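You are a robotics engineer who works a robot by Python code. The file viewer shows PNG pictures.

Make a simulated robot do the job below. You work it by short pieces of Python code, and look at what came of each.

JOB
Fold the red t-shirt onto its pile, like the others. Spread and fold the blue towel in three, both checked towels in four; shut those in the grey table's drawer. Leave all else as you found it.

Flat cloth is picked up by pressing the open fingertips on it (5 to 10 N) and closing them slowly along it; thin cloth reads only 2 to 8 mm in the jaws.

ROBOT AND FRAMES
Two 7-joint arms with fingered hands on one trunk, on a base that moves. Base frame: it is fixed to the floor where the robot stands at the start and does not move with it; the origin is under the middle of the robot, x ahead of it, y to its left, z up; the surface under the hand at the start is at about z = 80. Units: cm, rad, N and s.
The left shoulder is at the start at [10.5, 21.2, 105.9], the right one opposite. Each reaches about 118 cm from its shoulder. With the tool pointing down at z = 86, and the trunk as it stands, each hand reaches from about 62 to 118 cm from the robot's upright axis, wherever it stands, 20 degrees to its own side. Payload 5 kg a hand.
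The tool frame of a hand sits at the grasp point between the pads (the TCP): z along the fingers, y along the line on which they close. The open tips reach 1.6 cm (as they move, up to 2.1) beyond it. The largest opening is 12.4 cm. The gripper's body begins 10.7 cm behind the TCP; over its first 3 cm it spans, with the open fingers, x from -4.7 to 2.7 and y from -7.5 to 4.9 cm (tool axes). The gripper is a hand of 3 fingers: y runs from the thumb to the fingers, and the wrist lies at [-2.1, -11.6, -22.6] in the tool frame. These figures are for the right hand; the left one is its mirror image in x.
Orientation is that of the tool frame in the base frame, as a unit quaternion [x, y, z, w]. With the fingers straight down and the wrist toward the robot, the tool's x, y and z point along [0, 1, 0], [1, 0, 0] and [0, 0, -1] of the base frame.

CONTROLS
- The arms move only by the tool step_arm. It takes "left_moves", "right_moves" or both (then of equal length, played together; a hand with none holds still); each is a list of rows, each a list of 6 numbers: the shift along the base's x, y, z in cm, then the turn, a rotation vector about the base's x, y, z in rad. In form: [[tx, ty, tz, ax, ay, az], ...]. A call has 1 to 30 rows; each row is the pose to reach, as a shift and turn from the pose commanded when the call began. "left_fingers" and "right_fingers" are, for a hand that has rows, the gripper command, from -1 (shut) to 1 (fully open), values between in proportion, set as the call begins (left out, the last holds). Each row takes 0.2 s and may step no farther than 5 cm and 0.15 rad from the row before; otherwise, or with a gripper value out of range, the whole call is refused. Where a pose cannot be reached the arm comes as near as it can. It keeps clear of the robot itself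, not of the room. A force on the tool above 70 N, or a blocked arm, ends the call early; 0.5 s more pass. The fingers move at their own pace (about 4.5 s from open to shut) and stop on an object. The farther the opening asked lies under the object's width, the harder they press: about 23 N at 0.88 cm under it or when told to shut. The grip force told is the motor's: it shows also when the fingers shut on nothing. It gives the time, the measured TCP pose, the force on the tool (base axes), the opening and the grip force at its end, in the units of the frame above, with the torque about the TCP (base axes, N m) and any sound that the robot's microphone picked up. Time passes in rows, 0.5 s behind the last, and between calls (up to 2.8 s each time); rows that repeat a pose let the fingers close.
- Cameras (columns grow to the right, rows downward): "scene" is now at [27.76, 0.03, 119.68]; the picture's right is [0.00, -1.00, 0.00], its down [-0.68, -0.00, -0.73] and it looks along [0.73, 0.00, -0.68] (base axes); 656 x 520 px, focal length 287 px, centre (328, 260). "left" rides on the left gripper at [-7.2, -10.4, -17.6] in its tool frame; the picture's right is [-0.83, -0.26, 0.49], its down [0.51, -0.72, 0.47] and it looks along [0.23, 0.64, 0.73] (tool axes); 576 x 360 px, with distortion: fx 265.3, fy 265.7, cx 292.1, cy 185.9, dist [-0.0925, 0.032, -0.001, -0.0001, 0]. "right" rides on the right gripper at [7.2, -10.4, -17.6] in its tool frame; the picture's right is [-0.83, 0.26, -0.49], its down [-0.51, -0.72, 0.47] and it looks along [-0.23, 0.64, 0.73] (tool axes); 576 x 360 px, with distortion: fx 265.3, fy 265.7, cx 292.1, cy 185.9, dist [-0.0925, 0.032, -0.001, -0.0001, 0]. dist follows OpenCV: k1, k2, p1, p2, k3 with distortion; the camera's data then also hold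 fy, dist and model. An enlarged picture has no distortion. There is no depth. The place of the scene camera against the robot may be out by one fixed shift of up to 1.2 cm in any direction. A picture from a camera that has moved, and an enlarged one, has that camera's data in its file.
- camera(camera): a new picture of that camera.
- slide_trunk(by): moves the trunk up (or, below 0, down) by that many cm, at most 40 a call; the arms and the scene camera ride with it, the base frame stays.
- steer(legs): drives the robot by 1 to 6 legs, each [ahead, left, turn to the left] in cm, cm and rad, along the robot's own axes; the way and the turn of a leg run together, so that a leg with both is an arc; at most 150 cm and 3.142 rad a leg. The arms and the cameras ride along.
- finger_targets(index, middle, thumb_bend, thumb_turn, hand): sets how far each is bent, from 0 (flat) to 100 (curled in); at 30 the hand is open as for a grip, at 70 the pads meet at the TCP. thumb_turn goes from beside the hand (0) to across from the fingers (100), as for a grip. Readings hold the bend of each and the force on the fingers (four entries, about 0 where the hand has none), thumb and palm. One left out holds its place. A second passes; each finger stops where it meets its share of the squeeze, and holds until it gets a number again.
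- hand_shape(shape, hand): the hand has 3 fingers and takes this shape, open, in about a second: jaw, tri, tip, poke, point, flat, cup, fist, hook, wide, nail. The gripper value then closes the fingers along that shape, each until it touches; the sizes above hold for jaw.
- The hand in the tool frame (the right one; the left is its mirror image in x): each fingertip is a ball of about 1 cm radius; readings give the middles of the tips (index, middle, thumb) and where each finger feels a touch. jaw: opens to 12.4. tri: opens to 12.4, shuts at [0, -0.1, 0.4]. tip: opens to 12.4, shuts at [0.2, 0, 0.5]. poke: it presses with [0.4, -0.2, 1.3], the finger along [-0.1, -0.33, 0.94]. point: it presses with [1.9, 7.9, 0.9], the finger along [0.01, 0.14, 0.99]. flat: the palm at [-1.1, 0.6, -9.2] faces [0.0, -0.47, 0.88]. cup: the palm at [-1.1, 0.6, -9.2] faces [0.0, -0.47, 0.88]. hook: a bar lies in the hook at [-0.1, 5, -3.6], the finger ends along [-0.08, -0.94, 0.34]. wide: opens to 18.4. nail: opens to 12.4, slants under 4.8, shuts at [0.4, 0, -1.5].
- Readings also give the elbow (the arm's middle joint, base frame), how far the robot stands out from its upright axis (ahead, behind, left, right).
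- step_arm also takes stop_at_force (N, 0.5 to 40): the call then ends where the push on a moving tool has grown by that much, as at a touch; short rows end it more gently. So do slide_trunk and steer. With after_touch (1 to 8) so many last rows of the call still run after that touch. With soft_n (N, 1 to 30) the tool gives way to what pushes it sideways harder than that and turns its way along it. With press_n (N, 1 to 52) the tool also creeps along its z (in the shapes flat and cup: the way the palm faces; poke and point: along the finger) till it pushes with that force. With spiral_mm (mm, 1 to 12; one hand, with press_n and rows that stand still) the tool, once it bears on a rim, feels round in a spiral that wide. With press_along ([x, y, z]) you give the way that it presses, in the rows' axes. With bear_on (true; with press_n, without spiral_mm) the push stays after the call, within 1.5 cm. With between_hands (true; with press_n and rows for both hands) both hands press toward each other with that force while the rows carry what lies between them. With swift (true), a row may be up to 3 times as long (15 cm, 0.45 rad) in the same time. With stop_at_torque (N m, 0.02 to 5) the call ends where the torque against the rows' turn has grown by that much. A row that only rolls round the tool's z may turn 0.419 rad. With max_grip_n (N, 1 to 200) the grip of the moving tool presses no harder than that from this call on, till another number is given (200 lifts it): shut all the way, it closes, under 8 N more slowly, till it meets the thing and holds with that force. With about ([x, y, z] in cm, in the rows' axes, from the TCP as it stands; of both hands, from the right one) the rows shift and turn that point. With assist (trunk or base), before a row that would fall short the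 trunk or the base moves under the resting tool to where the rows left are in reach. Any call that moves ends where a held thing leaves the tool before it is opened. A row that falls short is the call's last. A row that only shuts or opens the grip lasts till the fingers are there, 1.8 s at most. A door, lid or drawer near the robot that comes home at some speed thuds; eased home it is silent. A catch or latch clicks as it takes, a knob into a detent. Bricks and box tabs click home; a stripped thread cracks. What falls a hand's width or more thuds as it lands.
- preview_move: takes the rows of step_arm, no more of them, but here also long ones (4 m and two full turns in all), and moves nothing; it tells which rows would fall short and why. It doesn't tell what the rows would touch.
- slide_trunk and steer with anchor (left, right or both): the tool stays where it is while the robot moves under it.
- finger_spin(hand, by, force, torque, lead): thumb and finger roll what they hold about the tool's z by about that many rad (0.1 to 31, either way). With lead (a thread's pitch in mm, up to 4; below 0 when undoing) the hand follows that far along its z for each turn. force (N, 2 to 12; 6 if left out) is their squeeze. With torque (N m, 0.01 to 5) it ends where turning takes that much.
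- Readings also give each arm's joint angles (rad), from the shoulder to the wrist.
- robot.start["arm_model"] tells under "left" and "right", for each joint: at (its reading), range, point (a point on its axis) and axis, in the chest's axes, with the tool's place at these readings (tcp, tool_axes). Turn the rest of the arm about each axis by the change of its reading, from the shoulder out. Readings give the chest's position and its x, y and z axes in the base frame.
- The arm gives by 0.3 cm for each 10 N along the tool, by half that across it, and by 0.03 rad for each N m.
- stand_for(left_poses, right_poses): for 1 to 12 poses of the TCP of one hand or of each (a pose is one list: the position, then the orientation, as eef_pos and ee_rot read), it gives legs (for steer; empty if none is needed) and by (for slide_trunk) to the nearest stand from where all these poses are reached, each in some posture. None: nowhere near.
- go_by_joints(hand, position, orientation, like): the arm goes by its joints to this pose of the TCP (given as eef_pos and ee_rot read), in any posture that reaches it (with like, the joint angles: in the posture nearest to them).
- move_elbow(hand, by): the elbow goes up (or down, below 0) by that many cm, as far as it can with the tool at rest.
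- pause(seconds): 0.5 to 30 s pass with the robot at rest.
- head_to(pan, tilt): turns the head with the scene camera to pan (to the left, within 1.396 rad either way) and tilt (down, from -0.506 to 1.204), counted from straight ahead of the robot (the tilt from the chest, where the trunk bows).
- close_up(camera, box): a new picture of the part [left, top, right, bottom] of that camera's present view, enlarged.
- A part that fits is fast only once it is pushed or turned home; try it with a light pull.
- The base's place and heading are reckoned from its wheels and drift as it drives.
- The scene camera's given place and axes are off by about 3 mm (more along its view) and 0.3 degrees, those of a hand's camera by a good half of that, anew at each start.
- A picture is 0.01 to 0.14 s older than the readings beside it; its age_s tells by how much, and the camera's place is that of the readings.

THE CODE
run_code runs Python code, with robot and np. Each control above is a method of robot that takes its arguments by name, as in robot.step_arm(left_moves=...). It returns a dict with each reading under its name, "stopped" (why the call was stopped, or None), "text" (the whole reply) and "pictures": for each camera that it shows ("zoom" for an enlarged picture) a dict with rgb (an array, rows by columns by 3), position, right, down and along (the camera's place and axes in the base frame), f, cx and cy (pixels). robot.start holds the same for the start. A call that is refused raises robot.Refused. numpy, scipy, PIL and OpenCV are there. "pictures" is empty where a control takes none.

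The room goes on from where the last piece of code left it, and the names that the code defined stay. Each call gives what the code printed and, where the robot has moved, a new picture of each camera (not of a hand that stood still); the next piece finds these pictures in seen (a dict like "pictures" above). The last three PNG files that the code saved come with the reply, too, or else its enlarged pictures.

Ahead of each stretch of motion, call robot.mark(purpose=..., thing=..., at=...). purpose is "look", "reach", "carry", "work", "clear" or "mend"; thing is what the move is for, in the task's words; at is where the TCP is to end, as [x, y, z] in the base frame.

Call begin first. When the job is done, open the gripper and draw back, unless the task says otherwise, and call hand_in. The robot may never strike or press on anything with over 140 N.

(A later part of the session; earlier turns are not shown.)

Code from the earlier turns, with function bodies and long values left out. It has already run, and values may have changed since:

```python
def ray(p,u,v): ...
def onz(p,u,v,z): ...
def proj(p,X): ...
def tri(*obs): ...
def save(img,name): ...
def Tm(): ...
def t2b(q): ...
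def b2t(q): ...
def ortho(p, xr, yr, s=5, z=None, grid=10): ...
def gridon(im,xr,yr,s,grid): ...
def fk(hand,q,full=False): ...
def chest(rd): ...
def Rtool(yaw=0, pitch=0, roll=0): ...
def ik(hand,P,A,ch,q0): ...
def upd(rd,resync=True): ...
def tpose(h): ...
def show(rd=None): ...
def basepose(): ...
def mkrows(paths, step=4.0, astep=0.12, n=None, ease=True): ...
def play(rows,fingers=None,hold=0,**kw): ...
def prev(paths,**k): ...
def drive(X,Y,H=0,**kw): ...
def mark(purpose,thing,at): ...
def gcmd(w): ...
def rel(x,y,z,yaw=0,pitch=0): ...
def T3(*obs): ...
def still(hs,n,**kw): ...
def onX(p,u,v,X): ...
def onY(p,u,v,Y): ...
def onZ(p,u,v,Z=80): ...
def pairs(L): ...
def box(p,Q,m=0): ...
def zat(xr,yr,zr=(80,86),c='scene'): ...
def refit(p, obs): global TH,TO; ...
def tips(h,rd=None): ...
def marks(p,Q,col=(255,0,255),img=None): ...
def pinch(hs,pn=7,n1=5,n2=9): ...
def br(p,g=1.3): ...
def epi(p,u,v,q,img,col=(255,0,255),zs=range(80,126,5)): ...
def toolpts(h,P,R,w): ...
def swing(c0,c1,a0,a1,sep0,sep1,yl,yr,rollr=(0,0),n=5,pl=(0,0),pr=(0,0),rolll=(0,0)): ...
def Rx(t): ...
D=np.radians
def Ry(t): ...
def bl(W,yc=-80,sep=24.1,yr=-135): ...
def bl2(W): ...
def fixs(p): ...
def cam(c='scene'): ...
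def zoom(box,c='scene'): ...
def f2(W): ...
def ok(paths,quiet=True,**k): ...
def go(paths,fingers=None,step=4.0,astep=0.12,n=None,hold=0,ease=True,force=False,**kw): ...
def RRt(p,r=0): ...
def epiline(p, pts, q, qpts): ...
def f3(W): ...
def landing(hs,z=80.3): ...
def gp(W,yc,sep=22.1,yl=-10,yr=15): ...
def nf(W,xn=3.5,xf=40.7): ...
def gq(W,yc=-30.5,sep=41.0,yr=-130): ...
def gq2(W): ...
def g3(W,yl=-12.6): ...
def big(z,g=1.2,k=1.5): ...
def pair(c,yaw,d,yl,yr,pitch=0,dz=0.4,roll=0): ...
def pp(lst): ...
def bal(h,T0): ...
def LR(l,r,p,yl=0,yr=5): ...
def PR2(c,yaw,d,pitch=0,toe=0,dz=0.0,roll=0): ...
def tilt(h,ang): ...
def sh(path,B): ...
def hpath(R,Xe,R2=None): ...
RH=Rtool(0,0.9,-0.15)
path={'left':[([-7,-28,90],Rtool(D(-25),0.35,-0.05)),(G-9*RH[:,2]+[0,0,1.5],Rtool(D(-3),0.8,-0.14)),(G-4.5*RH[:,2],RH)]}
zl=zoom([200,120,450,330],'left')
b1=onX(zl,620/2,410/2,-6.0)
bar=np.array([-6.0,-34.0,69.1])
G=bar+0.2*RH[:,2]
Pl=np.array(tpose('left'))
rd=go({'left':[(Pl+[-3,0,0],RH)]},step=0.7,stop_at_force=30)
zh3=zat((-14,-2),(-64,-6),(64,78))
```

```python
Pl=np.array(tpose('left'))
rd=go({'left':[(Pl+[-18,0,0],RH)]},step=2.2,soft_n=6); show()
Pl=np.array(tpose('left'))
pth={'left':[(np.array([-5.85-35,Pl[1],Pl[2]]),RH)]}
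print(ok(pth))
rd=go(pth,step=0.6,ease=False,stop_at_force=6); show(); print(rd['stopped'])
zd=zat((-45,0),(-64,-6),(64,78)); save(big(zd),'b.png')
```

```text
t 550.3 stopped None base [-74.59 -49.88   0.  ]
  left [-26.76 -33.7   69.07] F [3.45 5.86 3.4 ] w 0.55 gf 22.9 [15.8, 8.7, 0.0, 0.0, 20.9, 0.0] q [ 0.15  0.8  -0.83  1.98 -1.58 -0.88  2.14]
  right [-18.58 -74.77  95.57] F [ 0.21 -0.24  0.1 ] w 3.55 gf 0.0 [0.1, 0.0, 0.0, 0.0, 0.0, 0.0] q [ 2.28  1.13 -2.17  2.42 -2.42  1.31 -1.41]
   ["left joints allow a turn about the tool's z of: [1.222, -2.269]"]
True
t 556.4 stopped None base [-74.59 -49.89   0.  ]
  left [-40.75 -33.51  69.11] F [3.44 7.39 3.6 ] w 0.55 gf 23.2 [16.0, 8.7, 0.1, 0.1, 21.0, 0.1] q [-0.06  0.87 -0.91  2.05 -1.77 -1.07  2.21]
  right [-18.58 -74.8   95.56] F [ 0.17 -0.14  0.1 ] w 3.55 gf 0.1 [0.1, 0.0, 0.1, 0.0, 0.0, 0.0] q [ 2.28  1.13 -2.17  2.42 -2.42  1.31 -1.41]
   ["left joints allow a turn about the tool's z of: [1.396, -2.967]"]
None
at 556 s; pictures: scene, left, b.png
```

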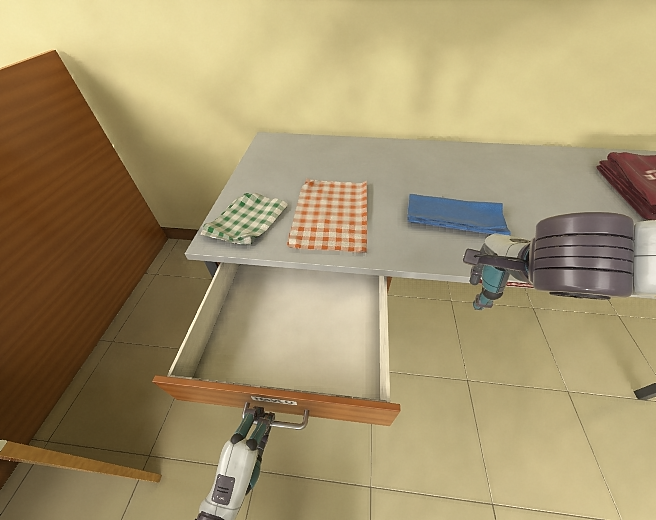

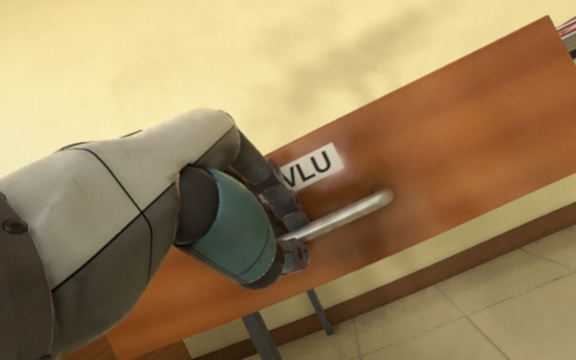

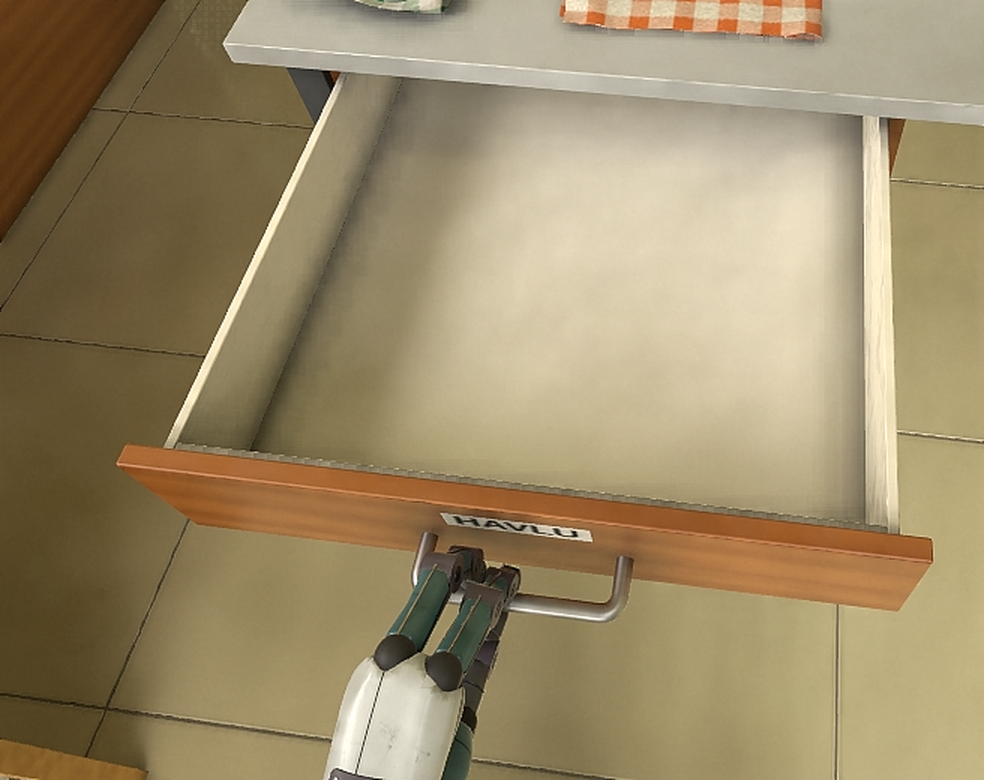

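```python
print('left wall top',onZ(zd,175/1.5,443/1.5,75.5),onZ(zd,345/1.5,76/1.5,75.5))
print('right wall top',onZ(zd,887/1.5,527/1.5,75.5),onZ(zd,880/1.5,120/1.5,75.5))
for zf_ in (64,64.5,65,65.5): print(zf_,'floor L',onZ(zd,252/1.5,450/1.5,zf_),onZ(zd,401/1.5,82/1.5,zf_),'R',onZ(zd,866/1.5,520/1.5,zf_),onZ(zd,863/1.5,120/1.5,zf_))
print('front top',onZ(zd,117/1.5,463/1.5,77),onZ(zd,126/1.5,446/1.5,77),onZ(zd,932/1.5,562/1.5,77),onZ(zd,932/1.5,539/1.5,77))
Pl=np.array(tpose('left'))
for e in (7,12,18,25,32):
    print(e,ok({'left':[(Pl+[-e,0,0],RH)]},step=1.2))
zb=zat((12,33),(-100,-64),(80,84)); save(big(zb),'a.png')
zb2=zat((12,33),(-100,-64),(80,84),'right'); save(big(zb2,1.8),'b.png')
zg=zat((0,12),(-22,0),(80,86)); save(big(zg),'c.png')
```

```text
left wall top [-34.88 -10.9   75.5 ] [ -1.51 -11.09  75.5 ]
right wall top [-35.39 -59.31  75.5 ] [ -1.73 -59.83  75.5 ]
64 floor L [-31.36 -10.69  64.  ] [  7.54 -10.8   64.  ] R [-31.71 -59.59  64.  ] [  7.32 -60.03  64.  ]
64.5 floor L [-31.51 -10.94  64.5 ] [  7.14 -11.04  64.5 ] R [-31.86 -59.52  64.5 ] [  6.92 -59.96  64.5 ]
65 floor L [-31.66 -11.18  65.  ] [  6.74 -11.29  65.  ] R [-32.   -59.45  65.  ] [  6.52 -59.89  65.  ]
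65.5 floor L [-31.81 -11.43  65.5 ] [  6.34 -11.53  65.5 ] R [-32.15 -59.38  65.5 ] [  6.12 -59.81  65.5 ]
front top [-36.96  -8.54  77.  ] [-35.85  -8.59  77.  ] [-37.58 -61.77  77.  ] [-36.25 -61.86  77.  ]
7 True
11 rows; left hand would fall short: row 10, 11 (row 10: the arm would meet the robot's body; short by 0.6 cm and 0.0 rad; the last pose is in reach with the trunk moved by -5.0 cm; with assist the robot looks for a place from which the rows are in reach)
12 False
16 rows; left hand would fall short: row 10, 11, 12, 13, 14, 15, 16 (row 10: the arm would meet the robot's body; short by 0.7 cm and 0.0 rad; the last pose is in reach with the trunk moved by -15.0 cm; with assist the robot looks for a place from which the rows are in reach)
18 False
22 rows; left hand would fall short: row 10, 11, 12, 13, 14, 15, 16, 17, 18, 19, 20, 21, 22 (row 10: the arm would meet the robot's body; short by 0.6 cm and 0.0 rad; the last pose is in reach with the trunk moved by 5.0 cm; with assist the robot looks for a place from which the rows are in reach)
25 False
28 rows; left hand would fall short: row 10, 11, 12, 13, 14, 15, 16, 17, 18, 19, 20, 21, 22, 23, 24, 25, 26, 27, 28 (row 10: the arm would meet the robot's body; short by 0.6 cm and 0.0 rad; another posture of the arm reaches the last pose; with assist the robot looks for a place from which the rows are in reach)
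32 False
at 556 s; pictures: scene, a.png, b.png, c.png
```

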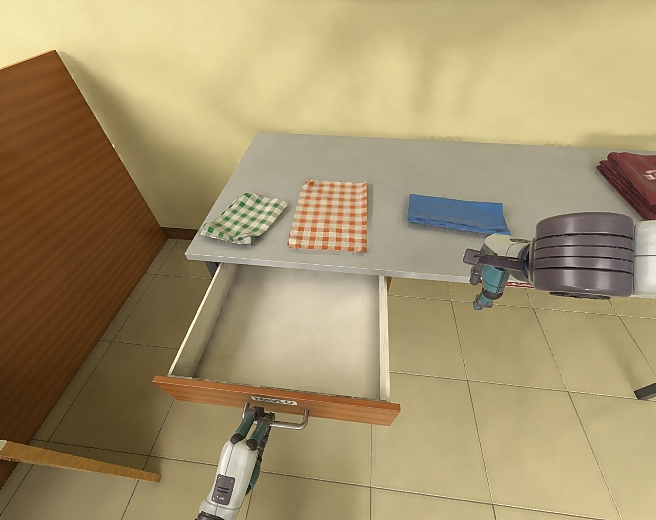

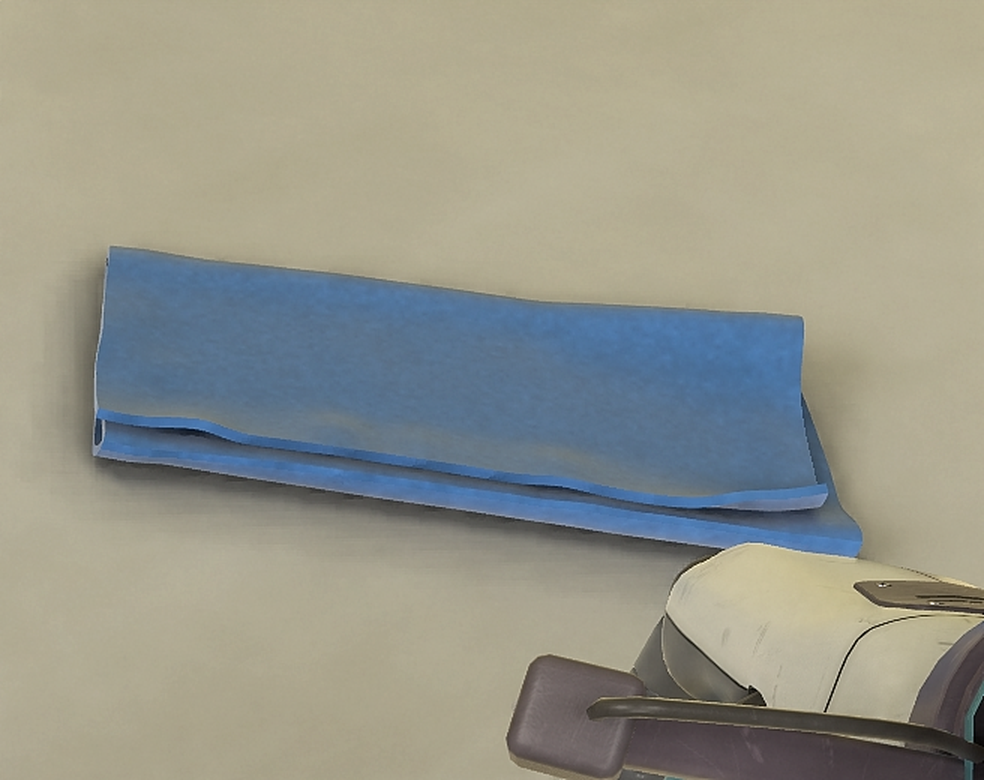

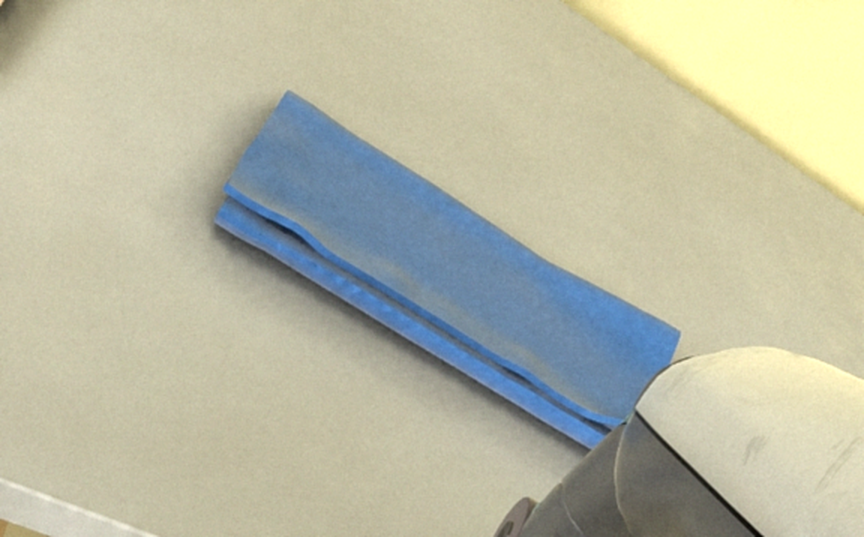

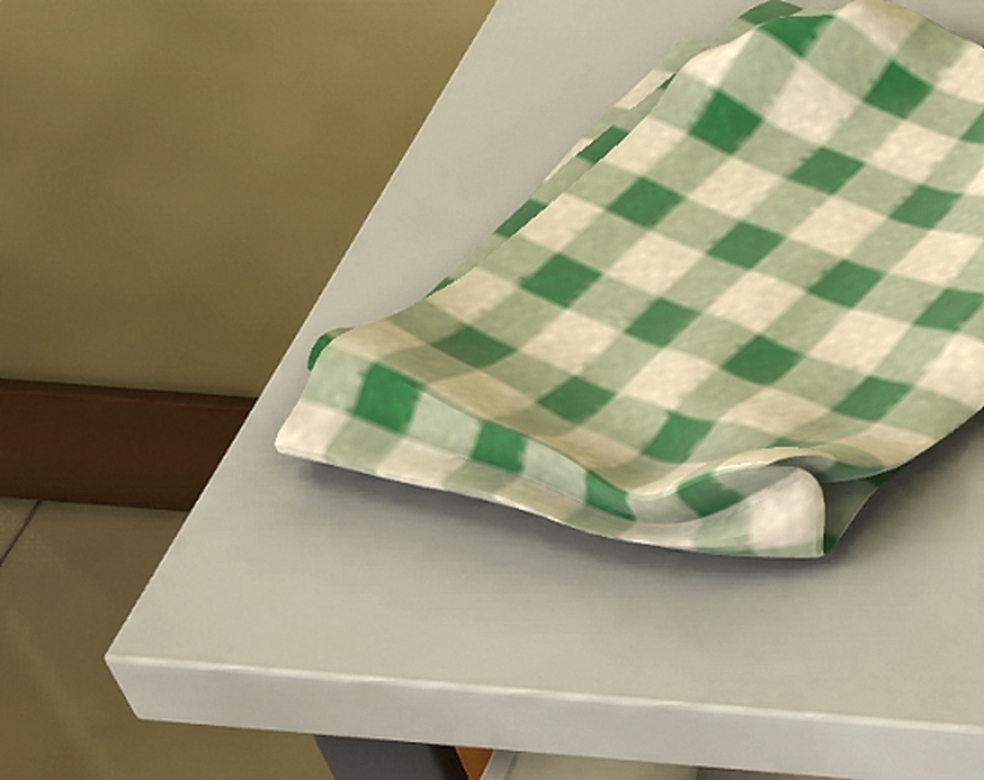

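```python
Pl=np.array(tpose('left'))
rd=go({'left':[(Pl+[-6,0.25,0.05],RH)]},step=0.5,ease=False,stop_at_force=6); show(); print(rd['stopped'])
```

```text
t 559.1 stopped None base [-74.59 -49.89   0.  ]
  left [-46.74 -33.36  69.14] F [ 3.28 -1.52  0.2 ] w 0.55 gf 23.0 [14.8, 8.2, 0.0, 0.0, 21.6, 0.0] q [-0.14  0.89 -0.94  2.05 -1.86 -1.15  2.24]
  right [-18.56 -74.83  95.55] F [ 0.26 -0.1   0.1 ] w 3.55 gf 0.1 [0.0, 0.0, 0.1, 0.1, 0.0, 0.1] q [ 2.28  1.13 -2.17  2.42 -2.42  1.31 -1.41]
   ["left joints allow a turn about the tool's z of: [1.571, -3.142]"]
None
at 559 s; pictures: scene, left
```

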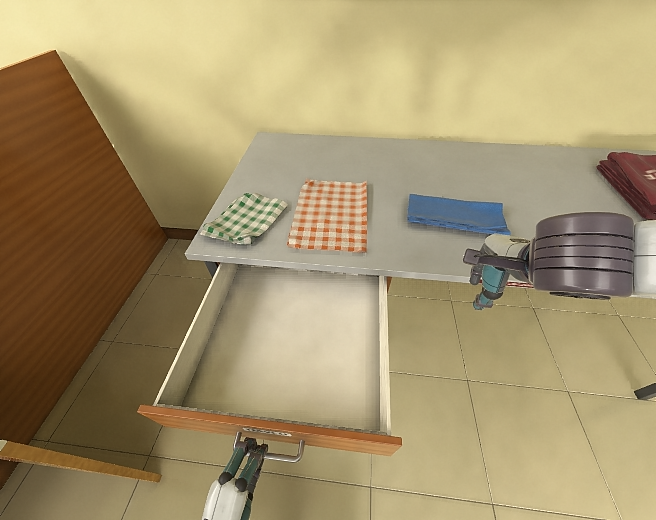

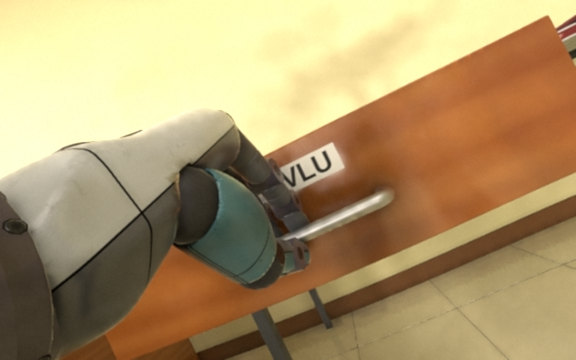

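```python
for k,(s_,r_) in {'loopNL':((94,455),(215,222)),'flapNL':((98,411),(225,186)),'farL':((111,247),(288,91)),'farR':((803,318),(680,332)),'flapbump':((195,424),(293,224)),'flapbump2':((555,480),(515,366))}.items():
    print(k,T3((zb,s_[0]/1.5,s_[1]/1.5),(zb2,r_[0]/1.5,r_[1]/1.5)))
print('loopNR',onZ(zb,859/1.5,555/1.5,80.6),'flapNR',onZ(zb,827/1.5,487/1.5,82.6))
print('loop edge',[np.round(onZ(zb,u/1.5,v/1.5,80.7),1) for u,v in ((200,468),(400,500),(600,530),(730,548))])
print('flap edge',[np.round(onZ(zb,u/1.5,v/1.5,82.3),1) for u,v in ((250,438),(400,460),(600,487),(700,498))])
save(ortho(zb,(8,38),(-104,-60),20,81.5,5),'a.png')
zb3=zat((14,32),(-70,-64),(80,84)); save(big(zb3),'b.png')
```

```text
loopNL (array([ 16.93, -66.96,  81.4 ]), array([0.3, 0.3]))
flapNL (array([ 17.59, -66.8 ,  83.18]), array([0.26, 0.26]))
farL (array([ 29.99, -68.54,  82.67]), array([0.23, 0.23]))
farR (array([ 24.95, -96.7 ,  84.49]), array([0.1, 0.1]))
flapbump (array([ 15.65, -70.31,  84.36]), array([0.23, 0.23]))
flapbump2 (array([ 10.82, -82.56,  86.42]), array([0.12, 0.12]))
loopNR [ 14.35 -97.67  80.6 ] flapNR [ 16.11 -96.02  82.6 ]
loop edge [array([ 17. , -71.4,  80.7]), array([ 15.8, -79.5,  80.7]), array([ 14.7, -87.4,  80.7]), array([ 14.1, -92.5,  80.7])]
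flap edge [array([ 17.2, -73.1,  82.3]), array([ 16.4, -79.1,  82.3]), array([ 15.5, -87. ,  82.3]), array([ 15.3, -90.9,  82.3])]
at 559 s; pictures: a.png, b.png
```

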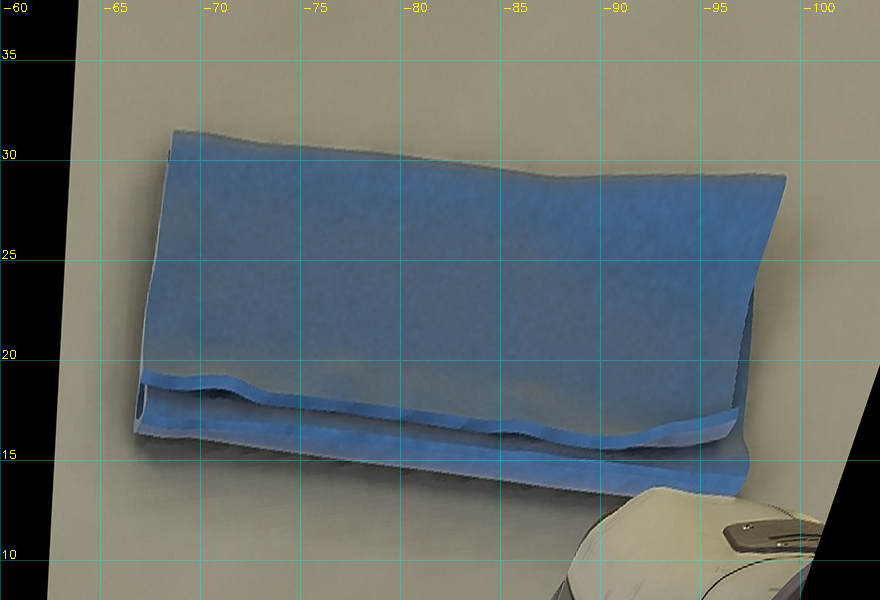

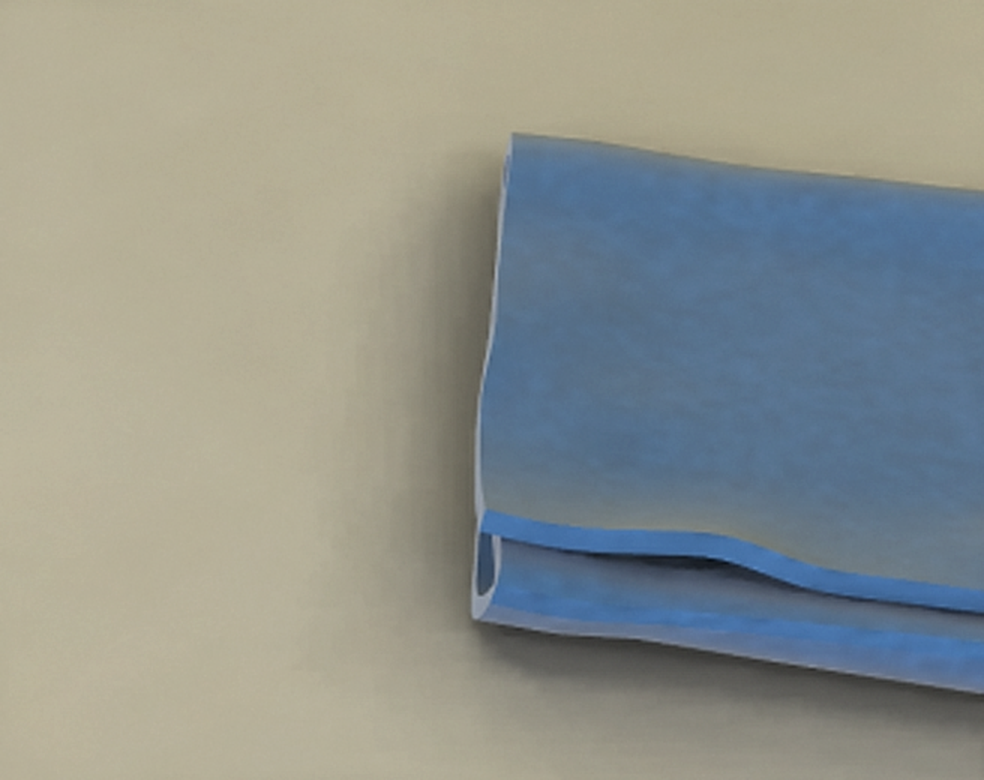

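```python
Pl=np.array(tpose('left')); Pr=np.array(tpose('right'))
Rr0=Rtool(D(-15),0,0)
# thumb 1.3 before nose, w=4.8, pitch .2
def edgepose(nose,yaw,pitch,w,gap=1.3):
    R=Rtool(D(yaw),pitch,0); f=np.array([np.cos(D(yaw)),np.sin(D(yaw)),0])
    th=np.array(nose,float)-gap*f; th[2]=81.0
    return th-R@np.array([0,-(w/2+1.1),0.35]),R
BL,RBL=edgepose([16.1,-71.5,0],-6,0.2,4.8); BR,RBR=edgepose([13.5,-92.3,0],-6,0.2,4.8)
print(BL,BR)
pathA={'left':[(Pl-3.2*RH[:,2],RH),(Pl+[-3,0,12],Rtool(0,0.7,-0.15)),([-30,-38,92],Rtool(D(-3),0.4,-0.05))],
       'right':[(Pr+[1,-1,0],Rr0),(Pr+[6,-5,0],Rr0),([-4,-86,94],Rtool(D(-10),0.1,0))]}
pathB={'left':[([6,-66,92],Rtool(D(-6),0.25,0)),(BL+[-1,0,5],RBL)],'right':[([8,-91,91],RBR),(BR+[-1,0,5.4],RBR)]}
full={h:pathA[h]+pathB[h] for h in pathA}
print(ok(full), ok({h:full[h]+[((BL,RBL) if h=='left' else (BR,RBR))] for h in full}))
```

```text
[ 18.15 -71.72  82.04] [ 15.55 -92.52  82.04]
26 rows; left hand would fall short: row 5, 6, 7, 8, 9, 10, 11, 12, 13, 14, 15, 16, 17, 18, 19, 20, 21, 22, 23 (row 5: joint 4 at its end (1 is at the shoulder); short by 2.8 cm and 0.052 rad; another posture of the arm reaches the last pose; with assist the robot looks for a place from which the rows are in reach)
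27 rows; left hand would fall short: row 5, 6, 7, 8, 9, 10, 11, 12, 13, 14, 15, 16, 17, 18, 19, 20, 21, 22, 23 (row 5: joint 4 at its end (1 is at the shoulder); short by 3.1 cm and 0.07 rad; another posture of the arm reaches the last pose; with assist the robot looks for a place from which the rows are in reach)
False False
at 559 s; pictures: scene
```

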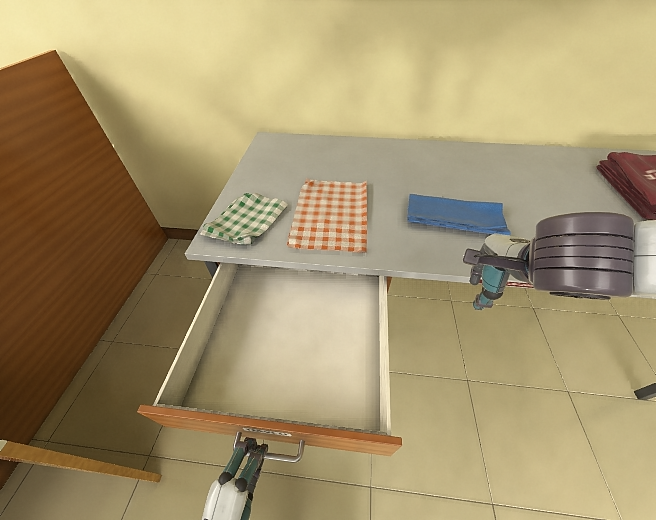

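```python
def mk(zz,p1,Y1,p2):
    L=[(Pl-3.0*RH[:,2],RH),([-48.6,Y1,zz],Rtool(0,p1,-0.15)),([-33,Y1,zz+5],Rtool(0,p1,-0.15)),([-14,-42,91],Rtool(D(-3),p2,-0.08)),([6,-66,92],Rtool(D(-6),0.3,0)),(BL+[-1,0,5],RBL)]
    Rr_=[(Pr+[1,-1,0],Rr0),(Pr+[4,-4,0],Rr0),([-8,-84,95],Rtool(D(-12),0.05,0)),([0,-88,94],Rtool(D(-10),0.1,0)),([8,-91,91],RBR),(BR+[-1,0,5.4],RBR)]
    return {'left':L,'right':Rr_}
for args in [(81,1.0,-33,0.6),(80,1.1,-30,0.7),(81,0.9,-26,0.6)]:
    f=mk(*args); print(args,ok(f), ok({'left':f['left']+[(BL,RBL)],'right':f['right']+[(BR,RBR)]}))
```

```text
(81, 1.0, -33, 0.6) True True
(80, 1.1, -30, 0.7) True True
(81, 0.9, -26, 0.6) True True
at 559 s; pictures: scene
```

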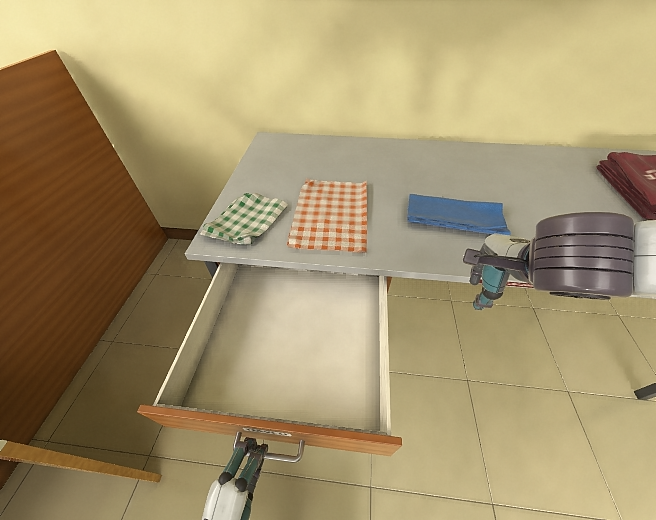

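```python
mark('clear','drawer handle',Pl-3*RH[:,2])
f=mk(82,1.0,-33,0.6)
rd=go({'left':[(Pl,RH)]},fingers={'left':gcmd(3.0)},n=3)
rd=go({'left':[(Pl-3.3*RH[:,2],RH)]},n=3); show()
mark('reach','blue towel',BL)
f={'left':f['left'][1:],'right':f['right'][1:]}
rd=go(f,fingers={'left':gcmd(4.8),'right':gcmd(4.8)},step=4); show()
a=zoom([170,100,470,340],'left'); b=zoom([106,100,406,340],'right')
save(big(a,1.3),'a.png'); save(big(b,1.8),'b.png')
zb=zat((12,33),(-100,-64),(80,90)); save(big(zb),'c.png')
```

```text
t 562.0 stopped None base [-74.58 -49.89   0.  ]
  left [-49.34 -32.84  71.2 ] F [ 0.43 -0.25  0.4 ] w 2.88 gf 0.2 [0.1, 0.0, 0.1, 0.0, 0.0, 0.1] q [-0.19  0.92 -0.95  2.1  -1.88 -1.19  2.22]
  right [-18.56 -74.83  95.55] F [ 0.26 -0.1   0.2 ] w 3.55 gf 0.1 [0.0, 0.1, 0.0, 0.1, 0.0, 0.0] q [ 2.28  1.13 -2.17  2.42 -2.42  1.31 -1.41]
   ["left joints allow a turn about the tool's z of: [1.571, -2.618]"]
t 567.8 stopped None base [-74.6  -49.88   0.  ]
  left [ 17.02 -71.76  87.02] F [-0.02 -0.45  0.3 ] w 4.7 gf 0.0 [0.0, 0.0, 0.0, 0.0, 0.0, 0.1] q [ 1.43 -0.05 -1.08  1.07  0.19 -1.13  0.94]
  right [ 14.52 -92.52  87.45] F [-0.59 -0.15  0.3 ] w 4.56 gf 0.1 [0.0, 0.0, 0.1, 0.0, 0.0, 0.0] q [ 2.04  0.95 -2.1   1.46 -2.43  0.54 -1.85]
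   ["left joints allow a turn about the tool's z of: [1.571, -1.047]", "right joints allow a turn about the tool's z of: [2.793, -0.349]"]
at 568 s; pictures: scene, right, left, a.png, b.png, c.png
```

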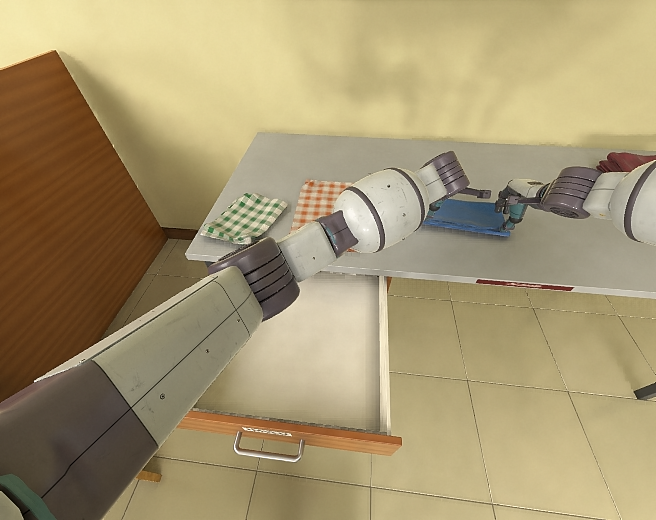

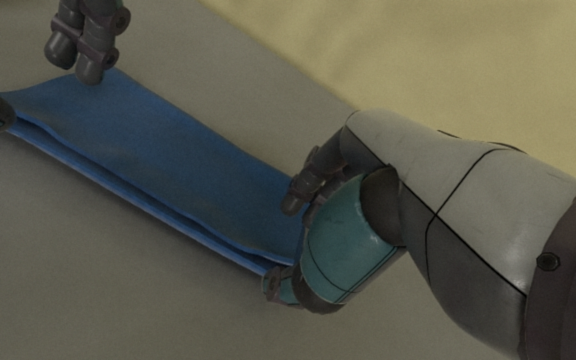

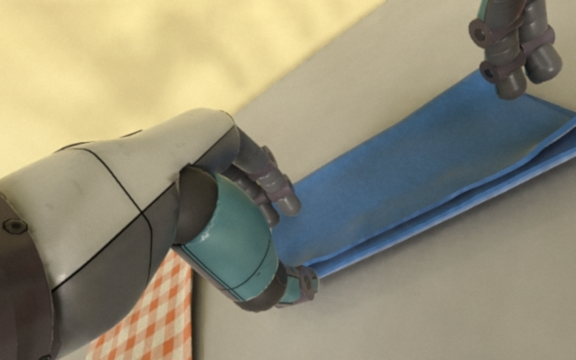

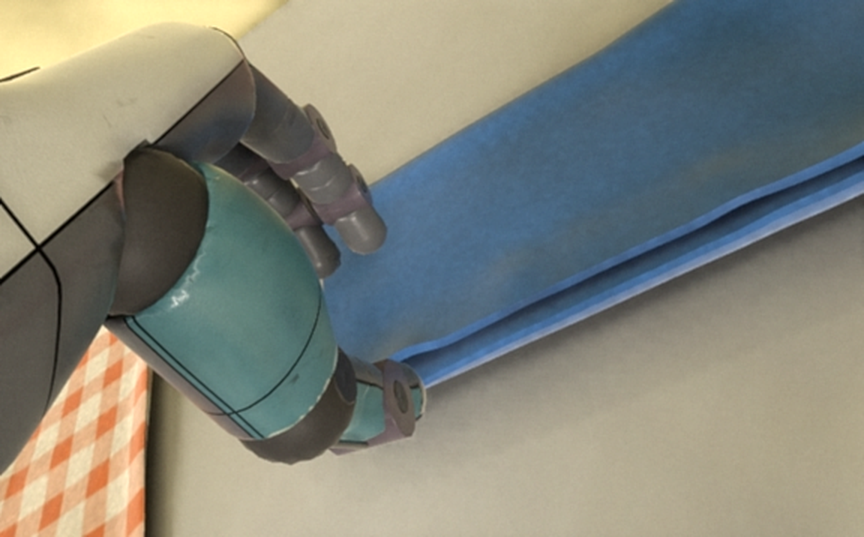

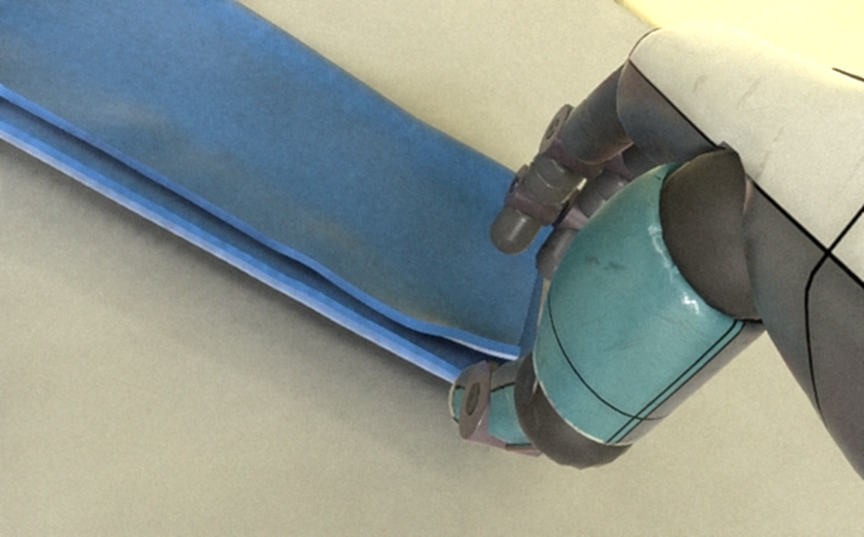

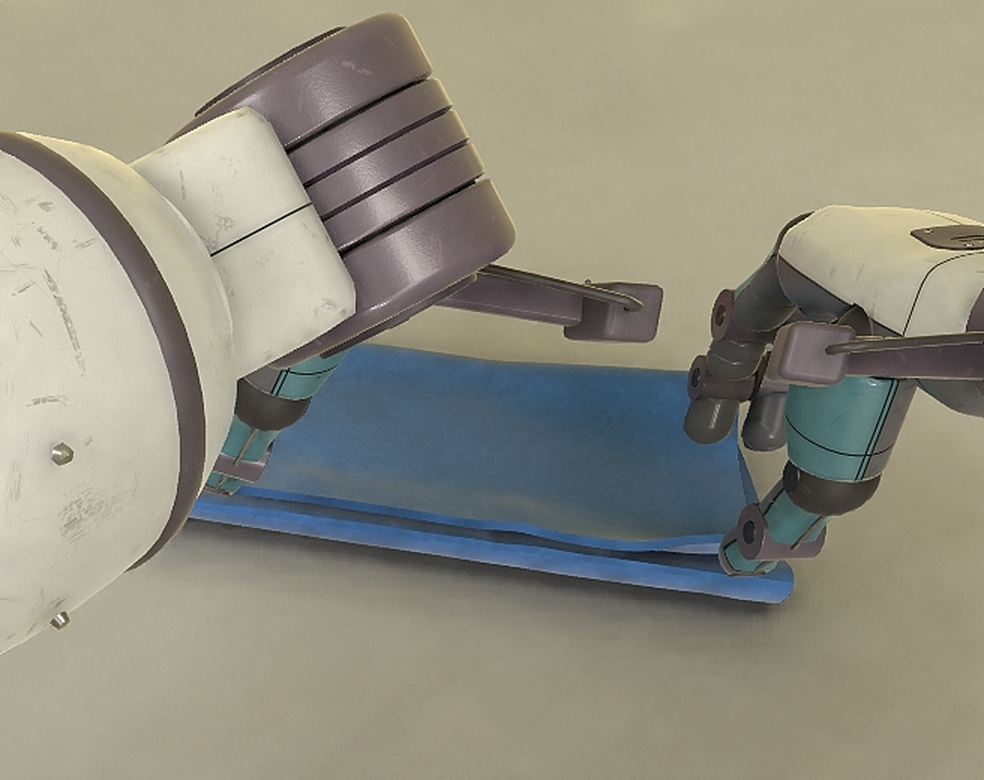

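```python
for z_ in (80.6,81.0):
    print(z_,'L',[np.round(onZ(a,u/1.5,v/1.5,z_),1) for u,v in ((430,386),(600,312),(860,208))])
    print(z_,'R',[np.round(onZ(b,u/1.5,v/1.5,z_),1) for u,v in ((448,380),(300,300),(5,137))])
    print(z_,'S',[np.round(onZ(zb,u/1.5,v/1.5,z_),1) for u,v in ((200,520),(500,567),(770,603))])
print('flap bump',T3((a,752/1.5,190/1.5),(b,305/1.5,255/1.5)))
print('flap NR',T3((zb,722/1.5,537/1.5),(b,518/1.5,350/1.5)))
print(tips('left'),tips('right'))
```

```text
80.6 L [array([ 16.9, -71.1,  80.6]), array([ 15.6, -79. ,  80.6]), array([ 13.8, -88.4,  80.6])]
80.6 R [array([ 14.6, -93.2,  80.6]), array([ 15.6, -85.8,  80.6]), array([ 17.5, -73.3,  80.6])]
80.6 S [array([ 16.7, -72.1,  80.6]), array([ 14.9, -85.2,  80.6]), array([ 13.7, -96.6,  80.6])]
81.0 L [array([ 16.6, -71.2,  81. ]), array([ 15.4, -79. ,  81. ]), array([ 13.6, -88.2,  81. ])]
81.0 R [array([ 14.4, -93. ,  81. ]), array([ 15.4, -85.7,  81. ]), array([ 17.2, -73.5,  81. ])]
81.0 S [array([ 16.3, -72. ,  81. ]), array([ 14.4, -84.9,  81. ]), array([ 13.2, -96.2,  81. ])]
flap bump (array([ 13.97, -84.84,  85.35]), array([0.31, 0.31]))
flap NR (array([ 17.41, -95.94,  81.02]), array([0.51, 0.51]))
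[[ 20.24 -72.91  87.19]
 [ 20.51 -70.61  87.17]
 [ 13.75 -71.49  86.09]] [[ 18.   -92.06  87.68]
 [ 17.65 -94.45  87.65]
 [ 11.31 -92.11  86.49]]
at 568 s; pictures: none, as the robot has not moved
```

```python
BL2=BL+[0.3,0,0.9]; BR2=BR+[0.4,0.3,1.3]
rd=go({'left':[(BL2+[-0.3,0,2],RBL),(BL2,RBL)],'right':[(BR2+[-0.3,0,2],RBR),(BR2,RBR)]},step=1.8); show()
TL=np.array(rd['left_torque']); TR=np.array(rd['right_torque'])
mark('work','blue towel',BL)
rd=still(['left','right'],7,press_n=7); show()
bal('left',TL); bal('right',TR); print(tips('left'));print(tips('right'))
a=zoom([170,100,470,340],'left'); b=zoom([106,100,406,340],'right')
save(big(a,1.3),'a.png'); save(big(b,1.8),'b.png')
zb=zat((12,22),(-100,-84),(80,86)); save(big(zb),'c.png')
```

```text
t 569.0 stopped None base [-74.59 -49.89   0.  ]
  left [ 18.38 -71.76  82.94] F [ 0.24 -0.55  0.5 ] w 4.7 gf 0.1 [0.0, 0.0, 0.1, 0.1, 0.0, 0.0] q [ 1.52 -0.04 -1.3   0.96  0.31 -1.01  1.07]
  right [ 15.94 -92.21  83.36] F [-0.33 -0.25  0.4 ] w 4.56 gf 0.0 [0.1, 0.1, 0.1, 0.0, 0.0, 0.0] q [ 1.97  0.9  -2.09  1.38 -2.48  0.5  -1.81]
   ["left joints allow a turn about the tool's z of: [1.396, -0.873]", "right joints allow a turn about the tool's z of: [2.443, -0.349]"]
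t 571.0 stopped None base [-74.58 -49.89   0.  ]
  left [ 18.45 -71.75  82.24] F [-0.59 -0.15  7.4 ] w 4.63 gf 0.0 [0.0, 0.0, 0.0, 0.1, 6.8, 0.0] q [ 1.51 -0.05 -1.29  0.93  0.31 -0.99  1.06]
  right [ 16.03 -92.21  82.84] F [-1.04 -0.12  6.9 ] w 4.63 gf 0.0 [0.0, 0.0, 0.0, 0.0, 6.5, 0.0] q [ 1.96  0.89 -2.09  1.36 -2.47  0.48 -1.81]
   ["left joints allow a turn about the tool's z of: [1.222, -0.873]", "right joints allow a turn about the tool's z of: [2.443, -0.349]"]
left torque in tool [ 0.23 -0.06 -0.  ] F tool [-0.23  0.86 -7.37]
right torque in tool [0.19 0.01 0.01] F tool [-0.23  0.34 -6.97]
[[ 21.67 -72.9   82.4 ]
 [ 21.95 -70.59  82.37]
 [ 15.17 -71.47  81.22]]
[[ 19.5  -91.76  83.06]
 [ 19.15 -94.15  83.02]
 [ 12.79 -91.85  81.84]]
at 571 s; pictures: scene, right, left, a.png, b.png, c.png
```

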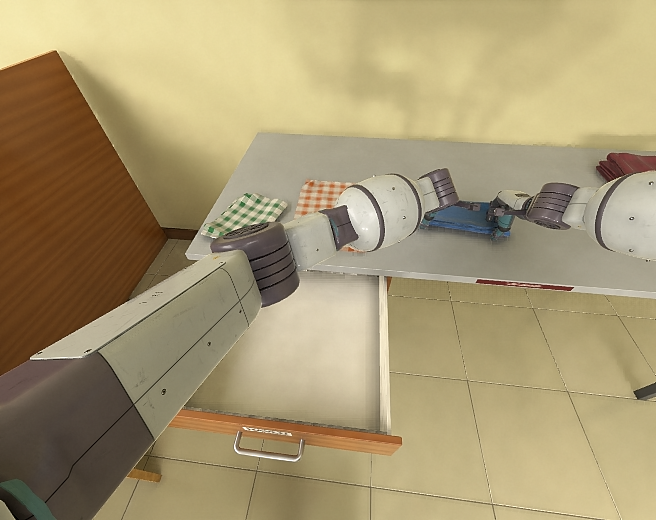

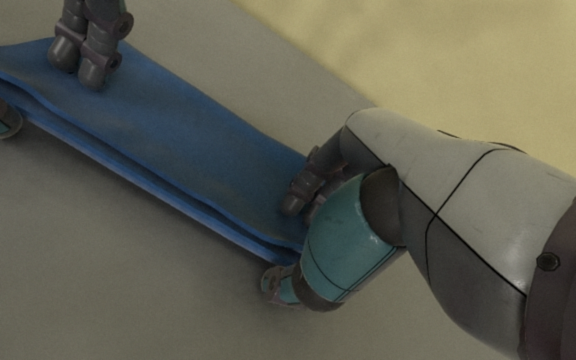

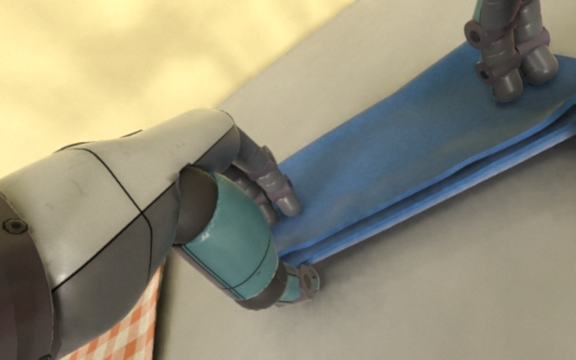

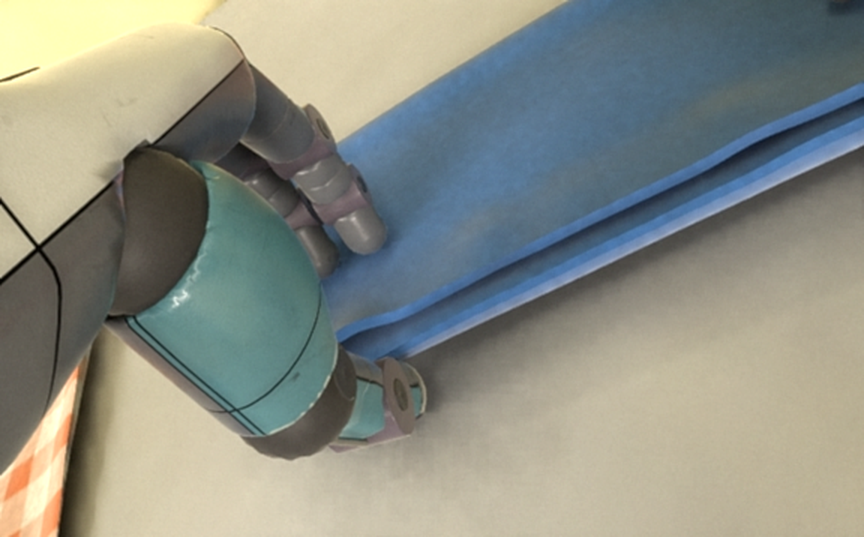

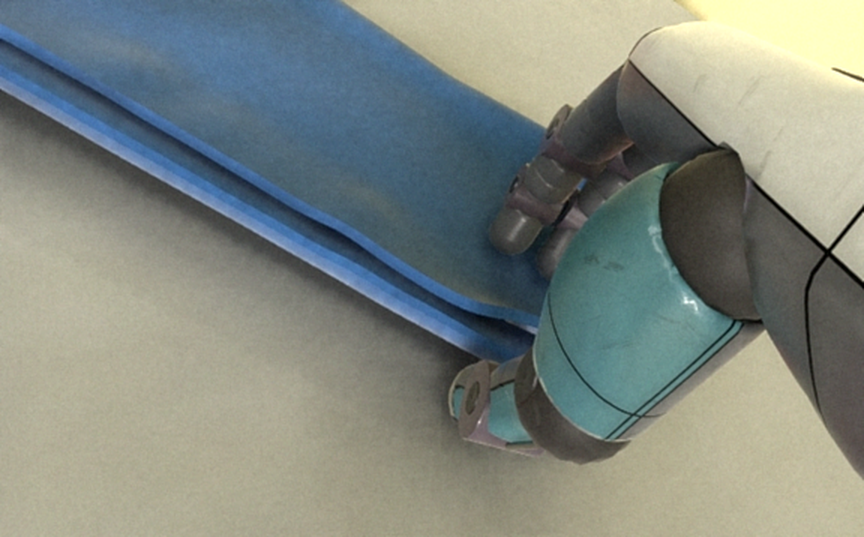

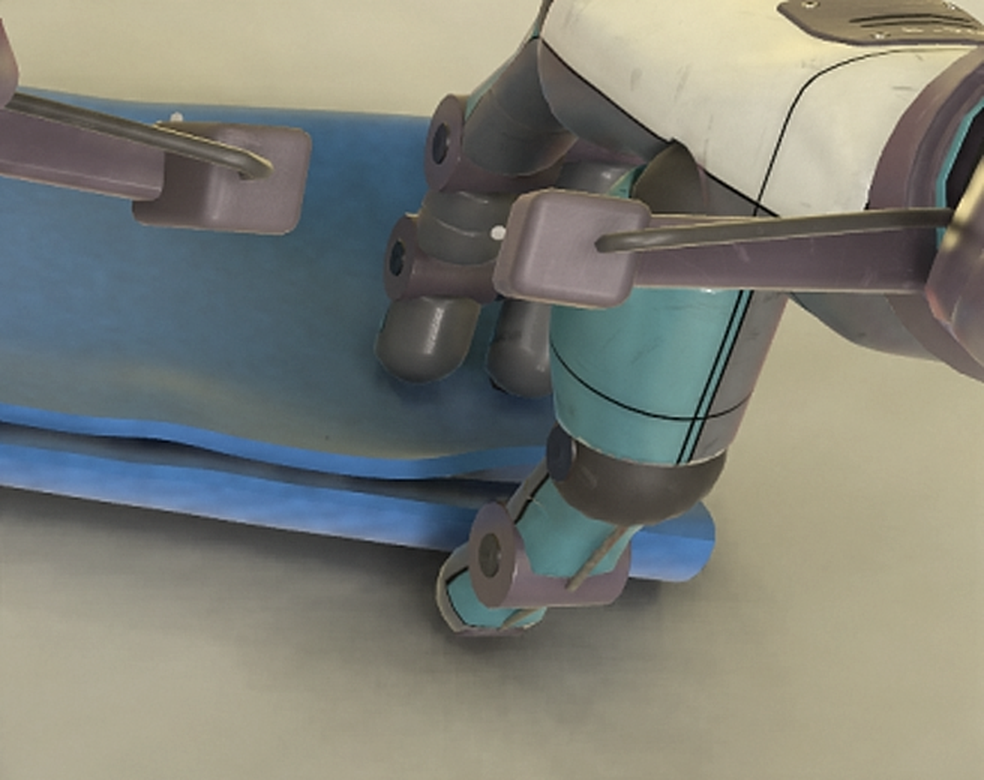

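```python
rl=[0,0,-0.15]+tilt('left',-0.05); rr=[0,0,-0.15]+tilt('right',-0.05)
rd=upd(robot.step_arm(left_moves=[rl]*3,right_moves=[rr]*3,press_n=7)); bal('left',TL); bal('right',TR)
rd=still(['left','right'],9,fingers=-1,press_n=7); show()
for h in ('left','right'): print(rd[h+'_fingertips'],rd[h+'_bend'])
a=zoom([170,100,470,340],'left'); b=zoom([106,100,406,340],'right')
save(big(a,1.3),'a.png'); save(big(b,1.8),'b.png')
zb=zat((12,30),(-100,-70),(80,86)); save(big(zb),'c.png')
```

```text
left torque in tool [ 0.1  -0.07 -0.02] F tool [-0.9   1.94 -5.78]
right torque in tool [ 0.08 -0.01  0.01] F tool [-1.15  1.29 -5.67]
t 576.5 stopped None base [-74.58 -49.89   0.  ]
  left [ 18.6  -71.78  82.  ] F [ 1.73 -1.21  7.2 ] w 0.65 gf 22.7 [0.0, 0.1, 0.0, 0.1, 0.0, 0.1] q [ 1.52 -0.07 -1.28  0.89  0.35 -1.    1.02]
  right [ 16.16 -92.19  82.6 ] F [0.06 0.35 7.  ] w 0.94 gf 23.3 [0.1, 0.1, 0.0, 0.0, 0.0, 0.1] q [ 1.98  0.86 -2.13  1.33 -2.36  0.47 -1.88]
   ["left joints allow a turn about the tool's z of: [1.222, -0.698]", "right joints allow a turn about the tool's z of: [2.269, -0.175]"]
[[-0.85, 1.61, 0.49], [1.52, 1.63, 0.54], [-0.08, -0.85, 0.31]] [66.0, 66.0, 71.0, 100.0]
[[0.9, 1.06, 0.45], [-1.55, 1.37, 0.3], [0.25, -1.33, 0.19]] [70.0, 68.0, 67.0, 100.0]
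at 577 s; pictures: scene, right, left, a.png, b.png, c.png
```

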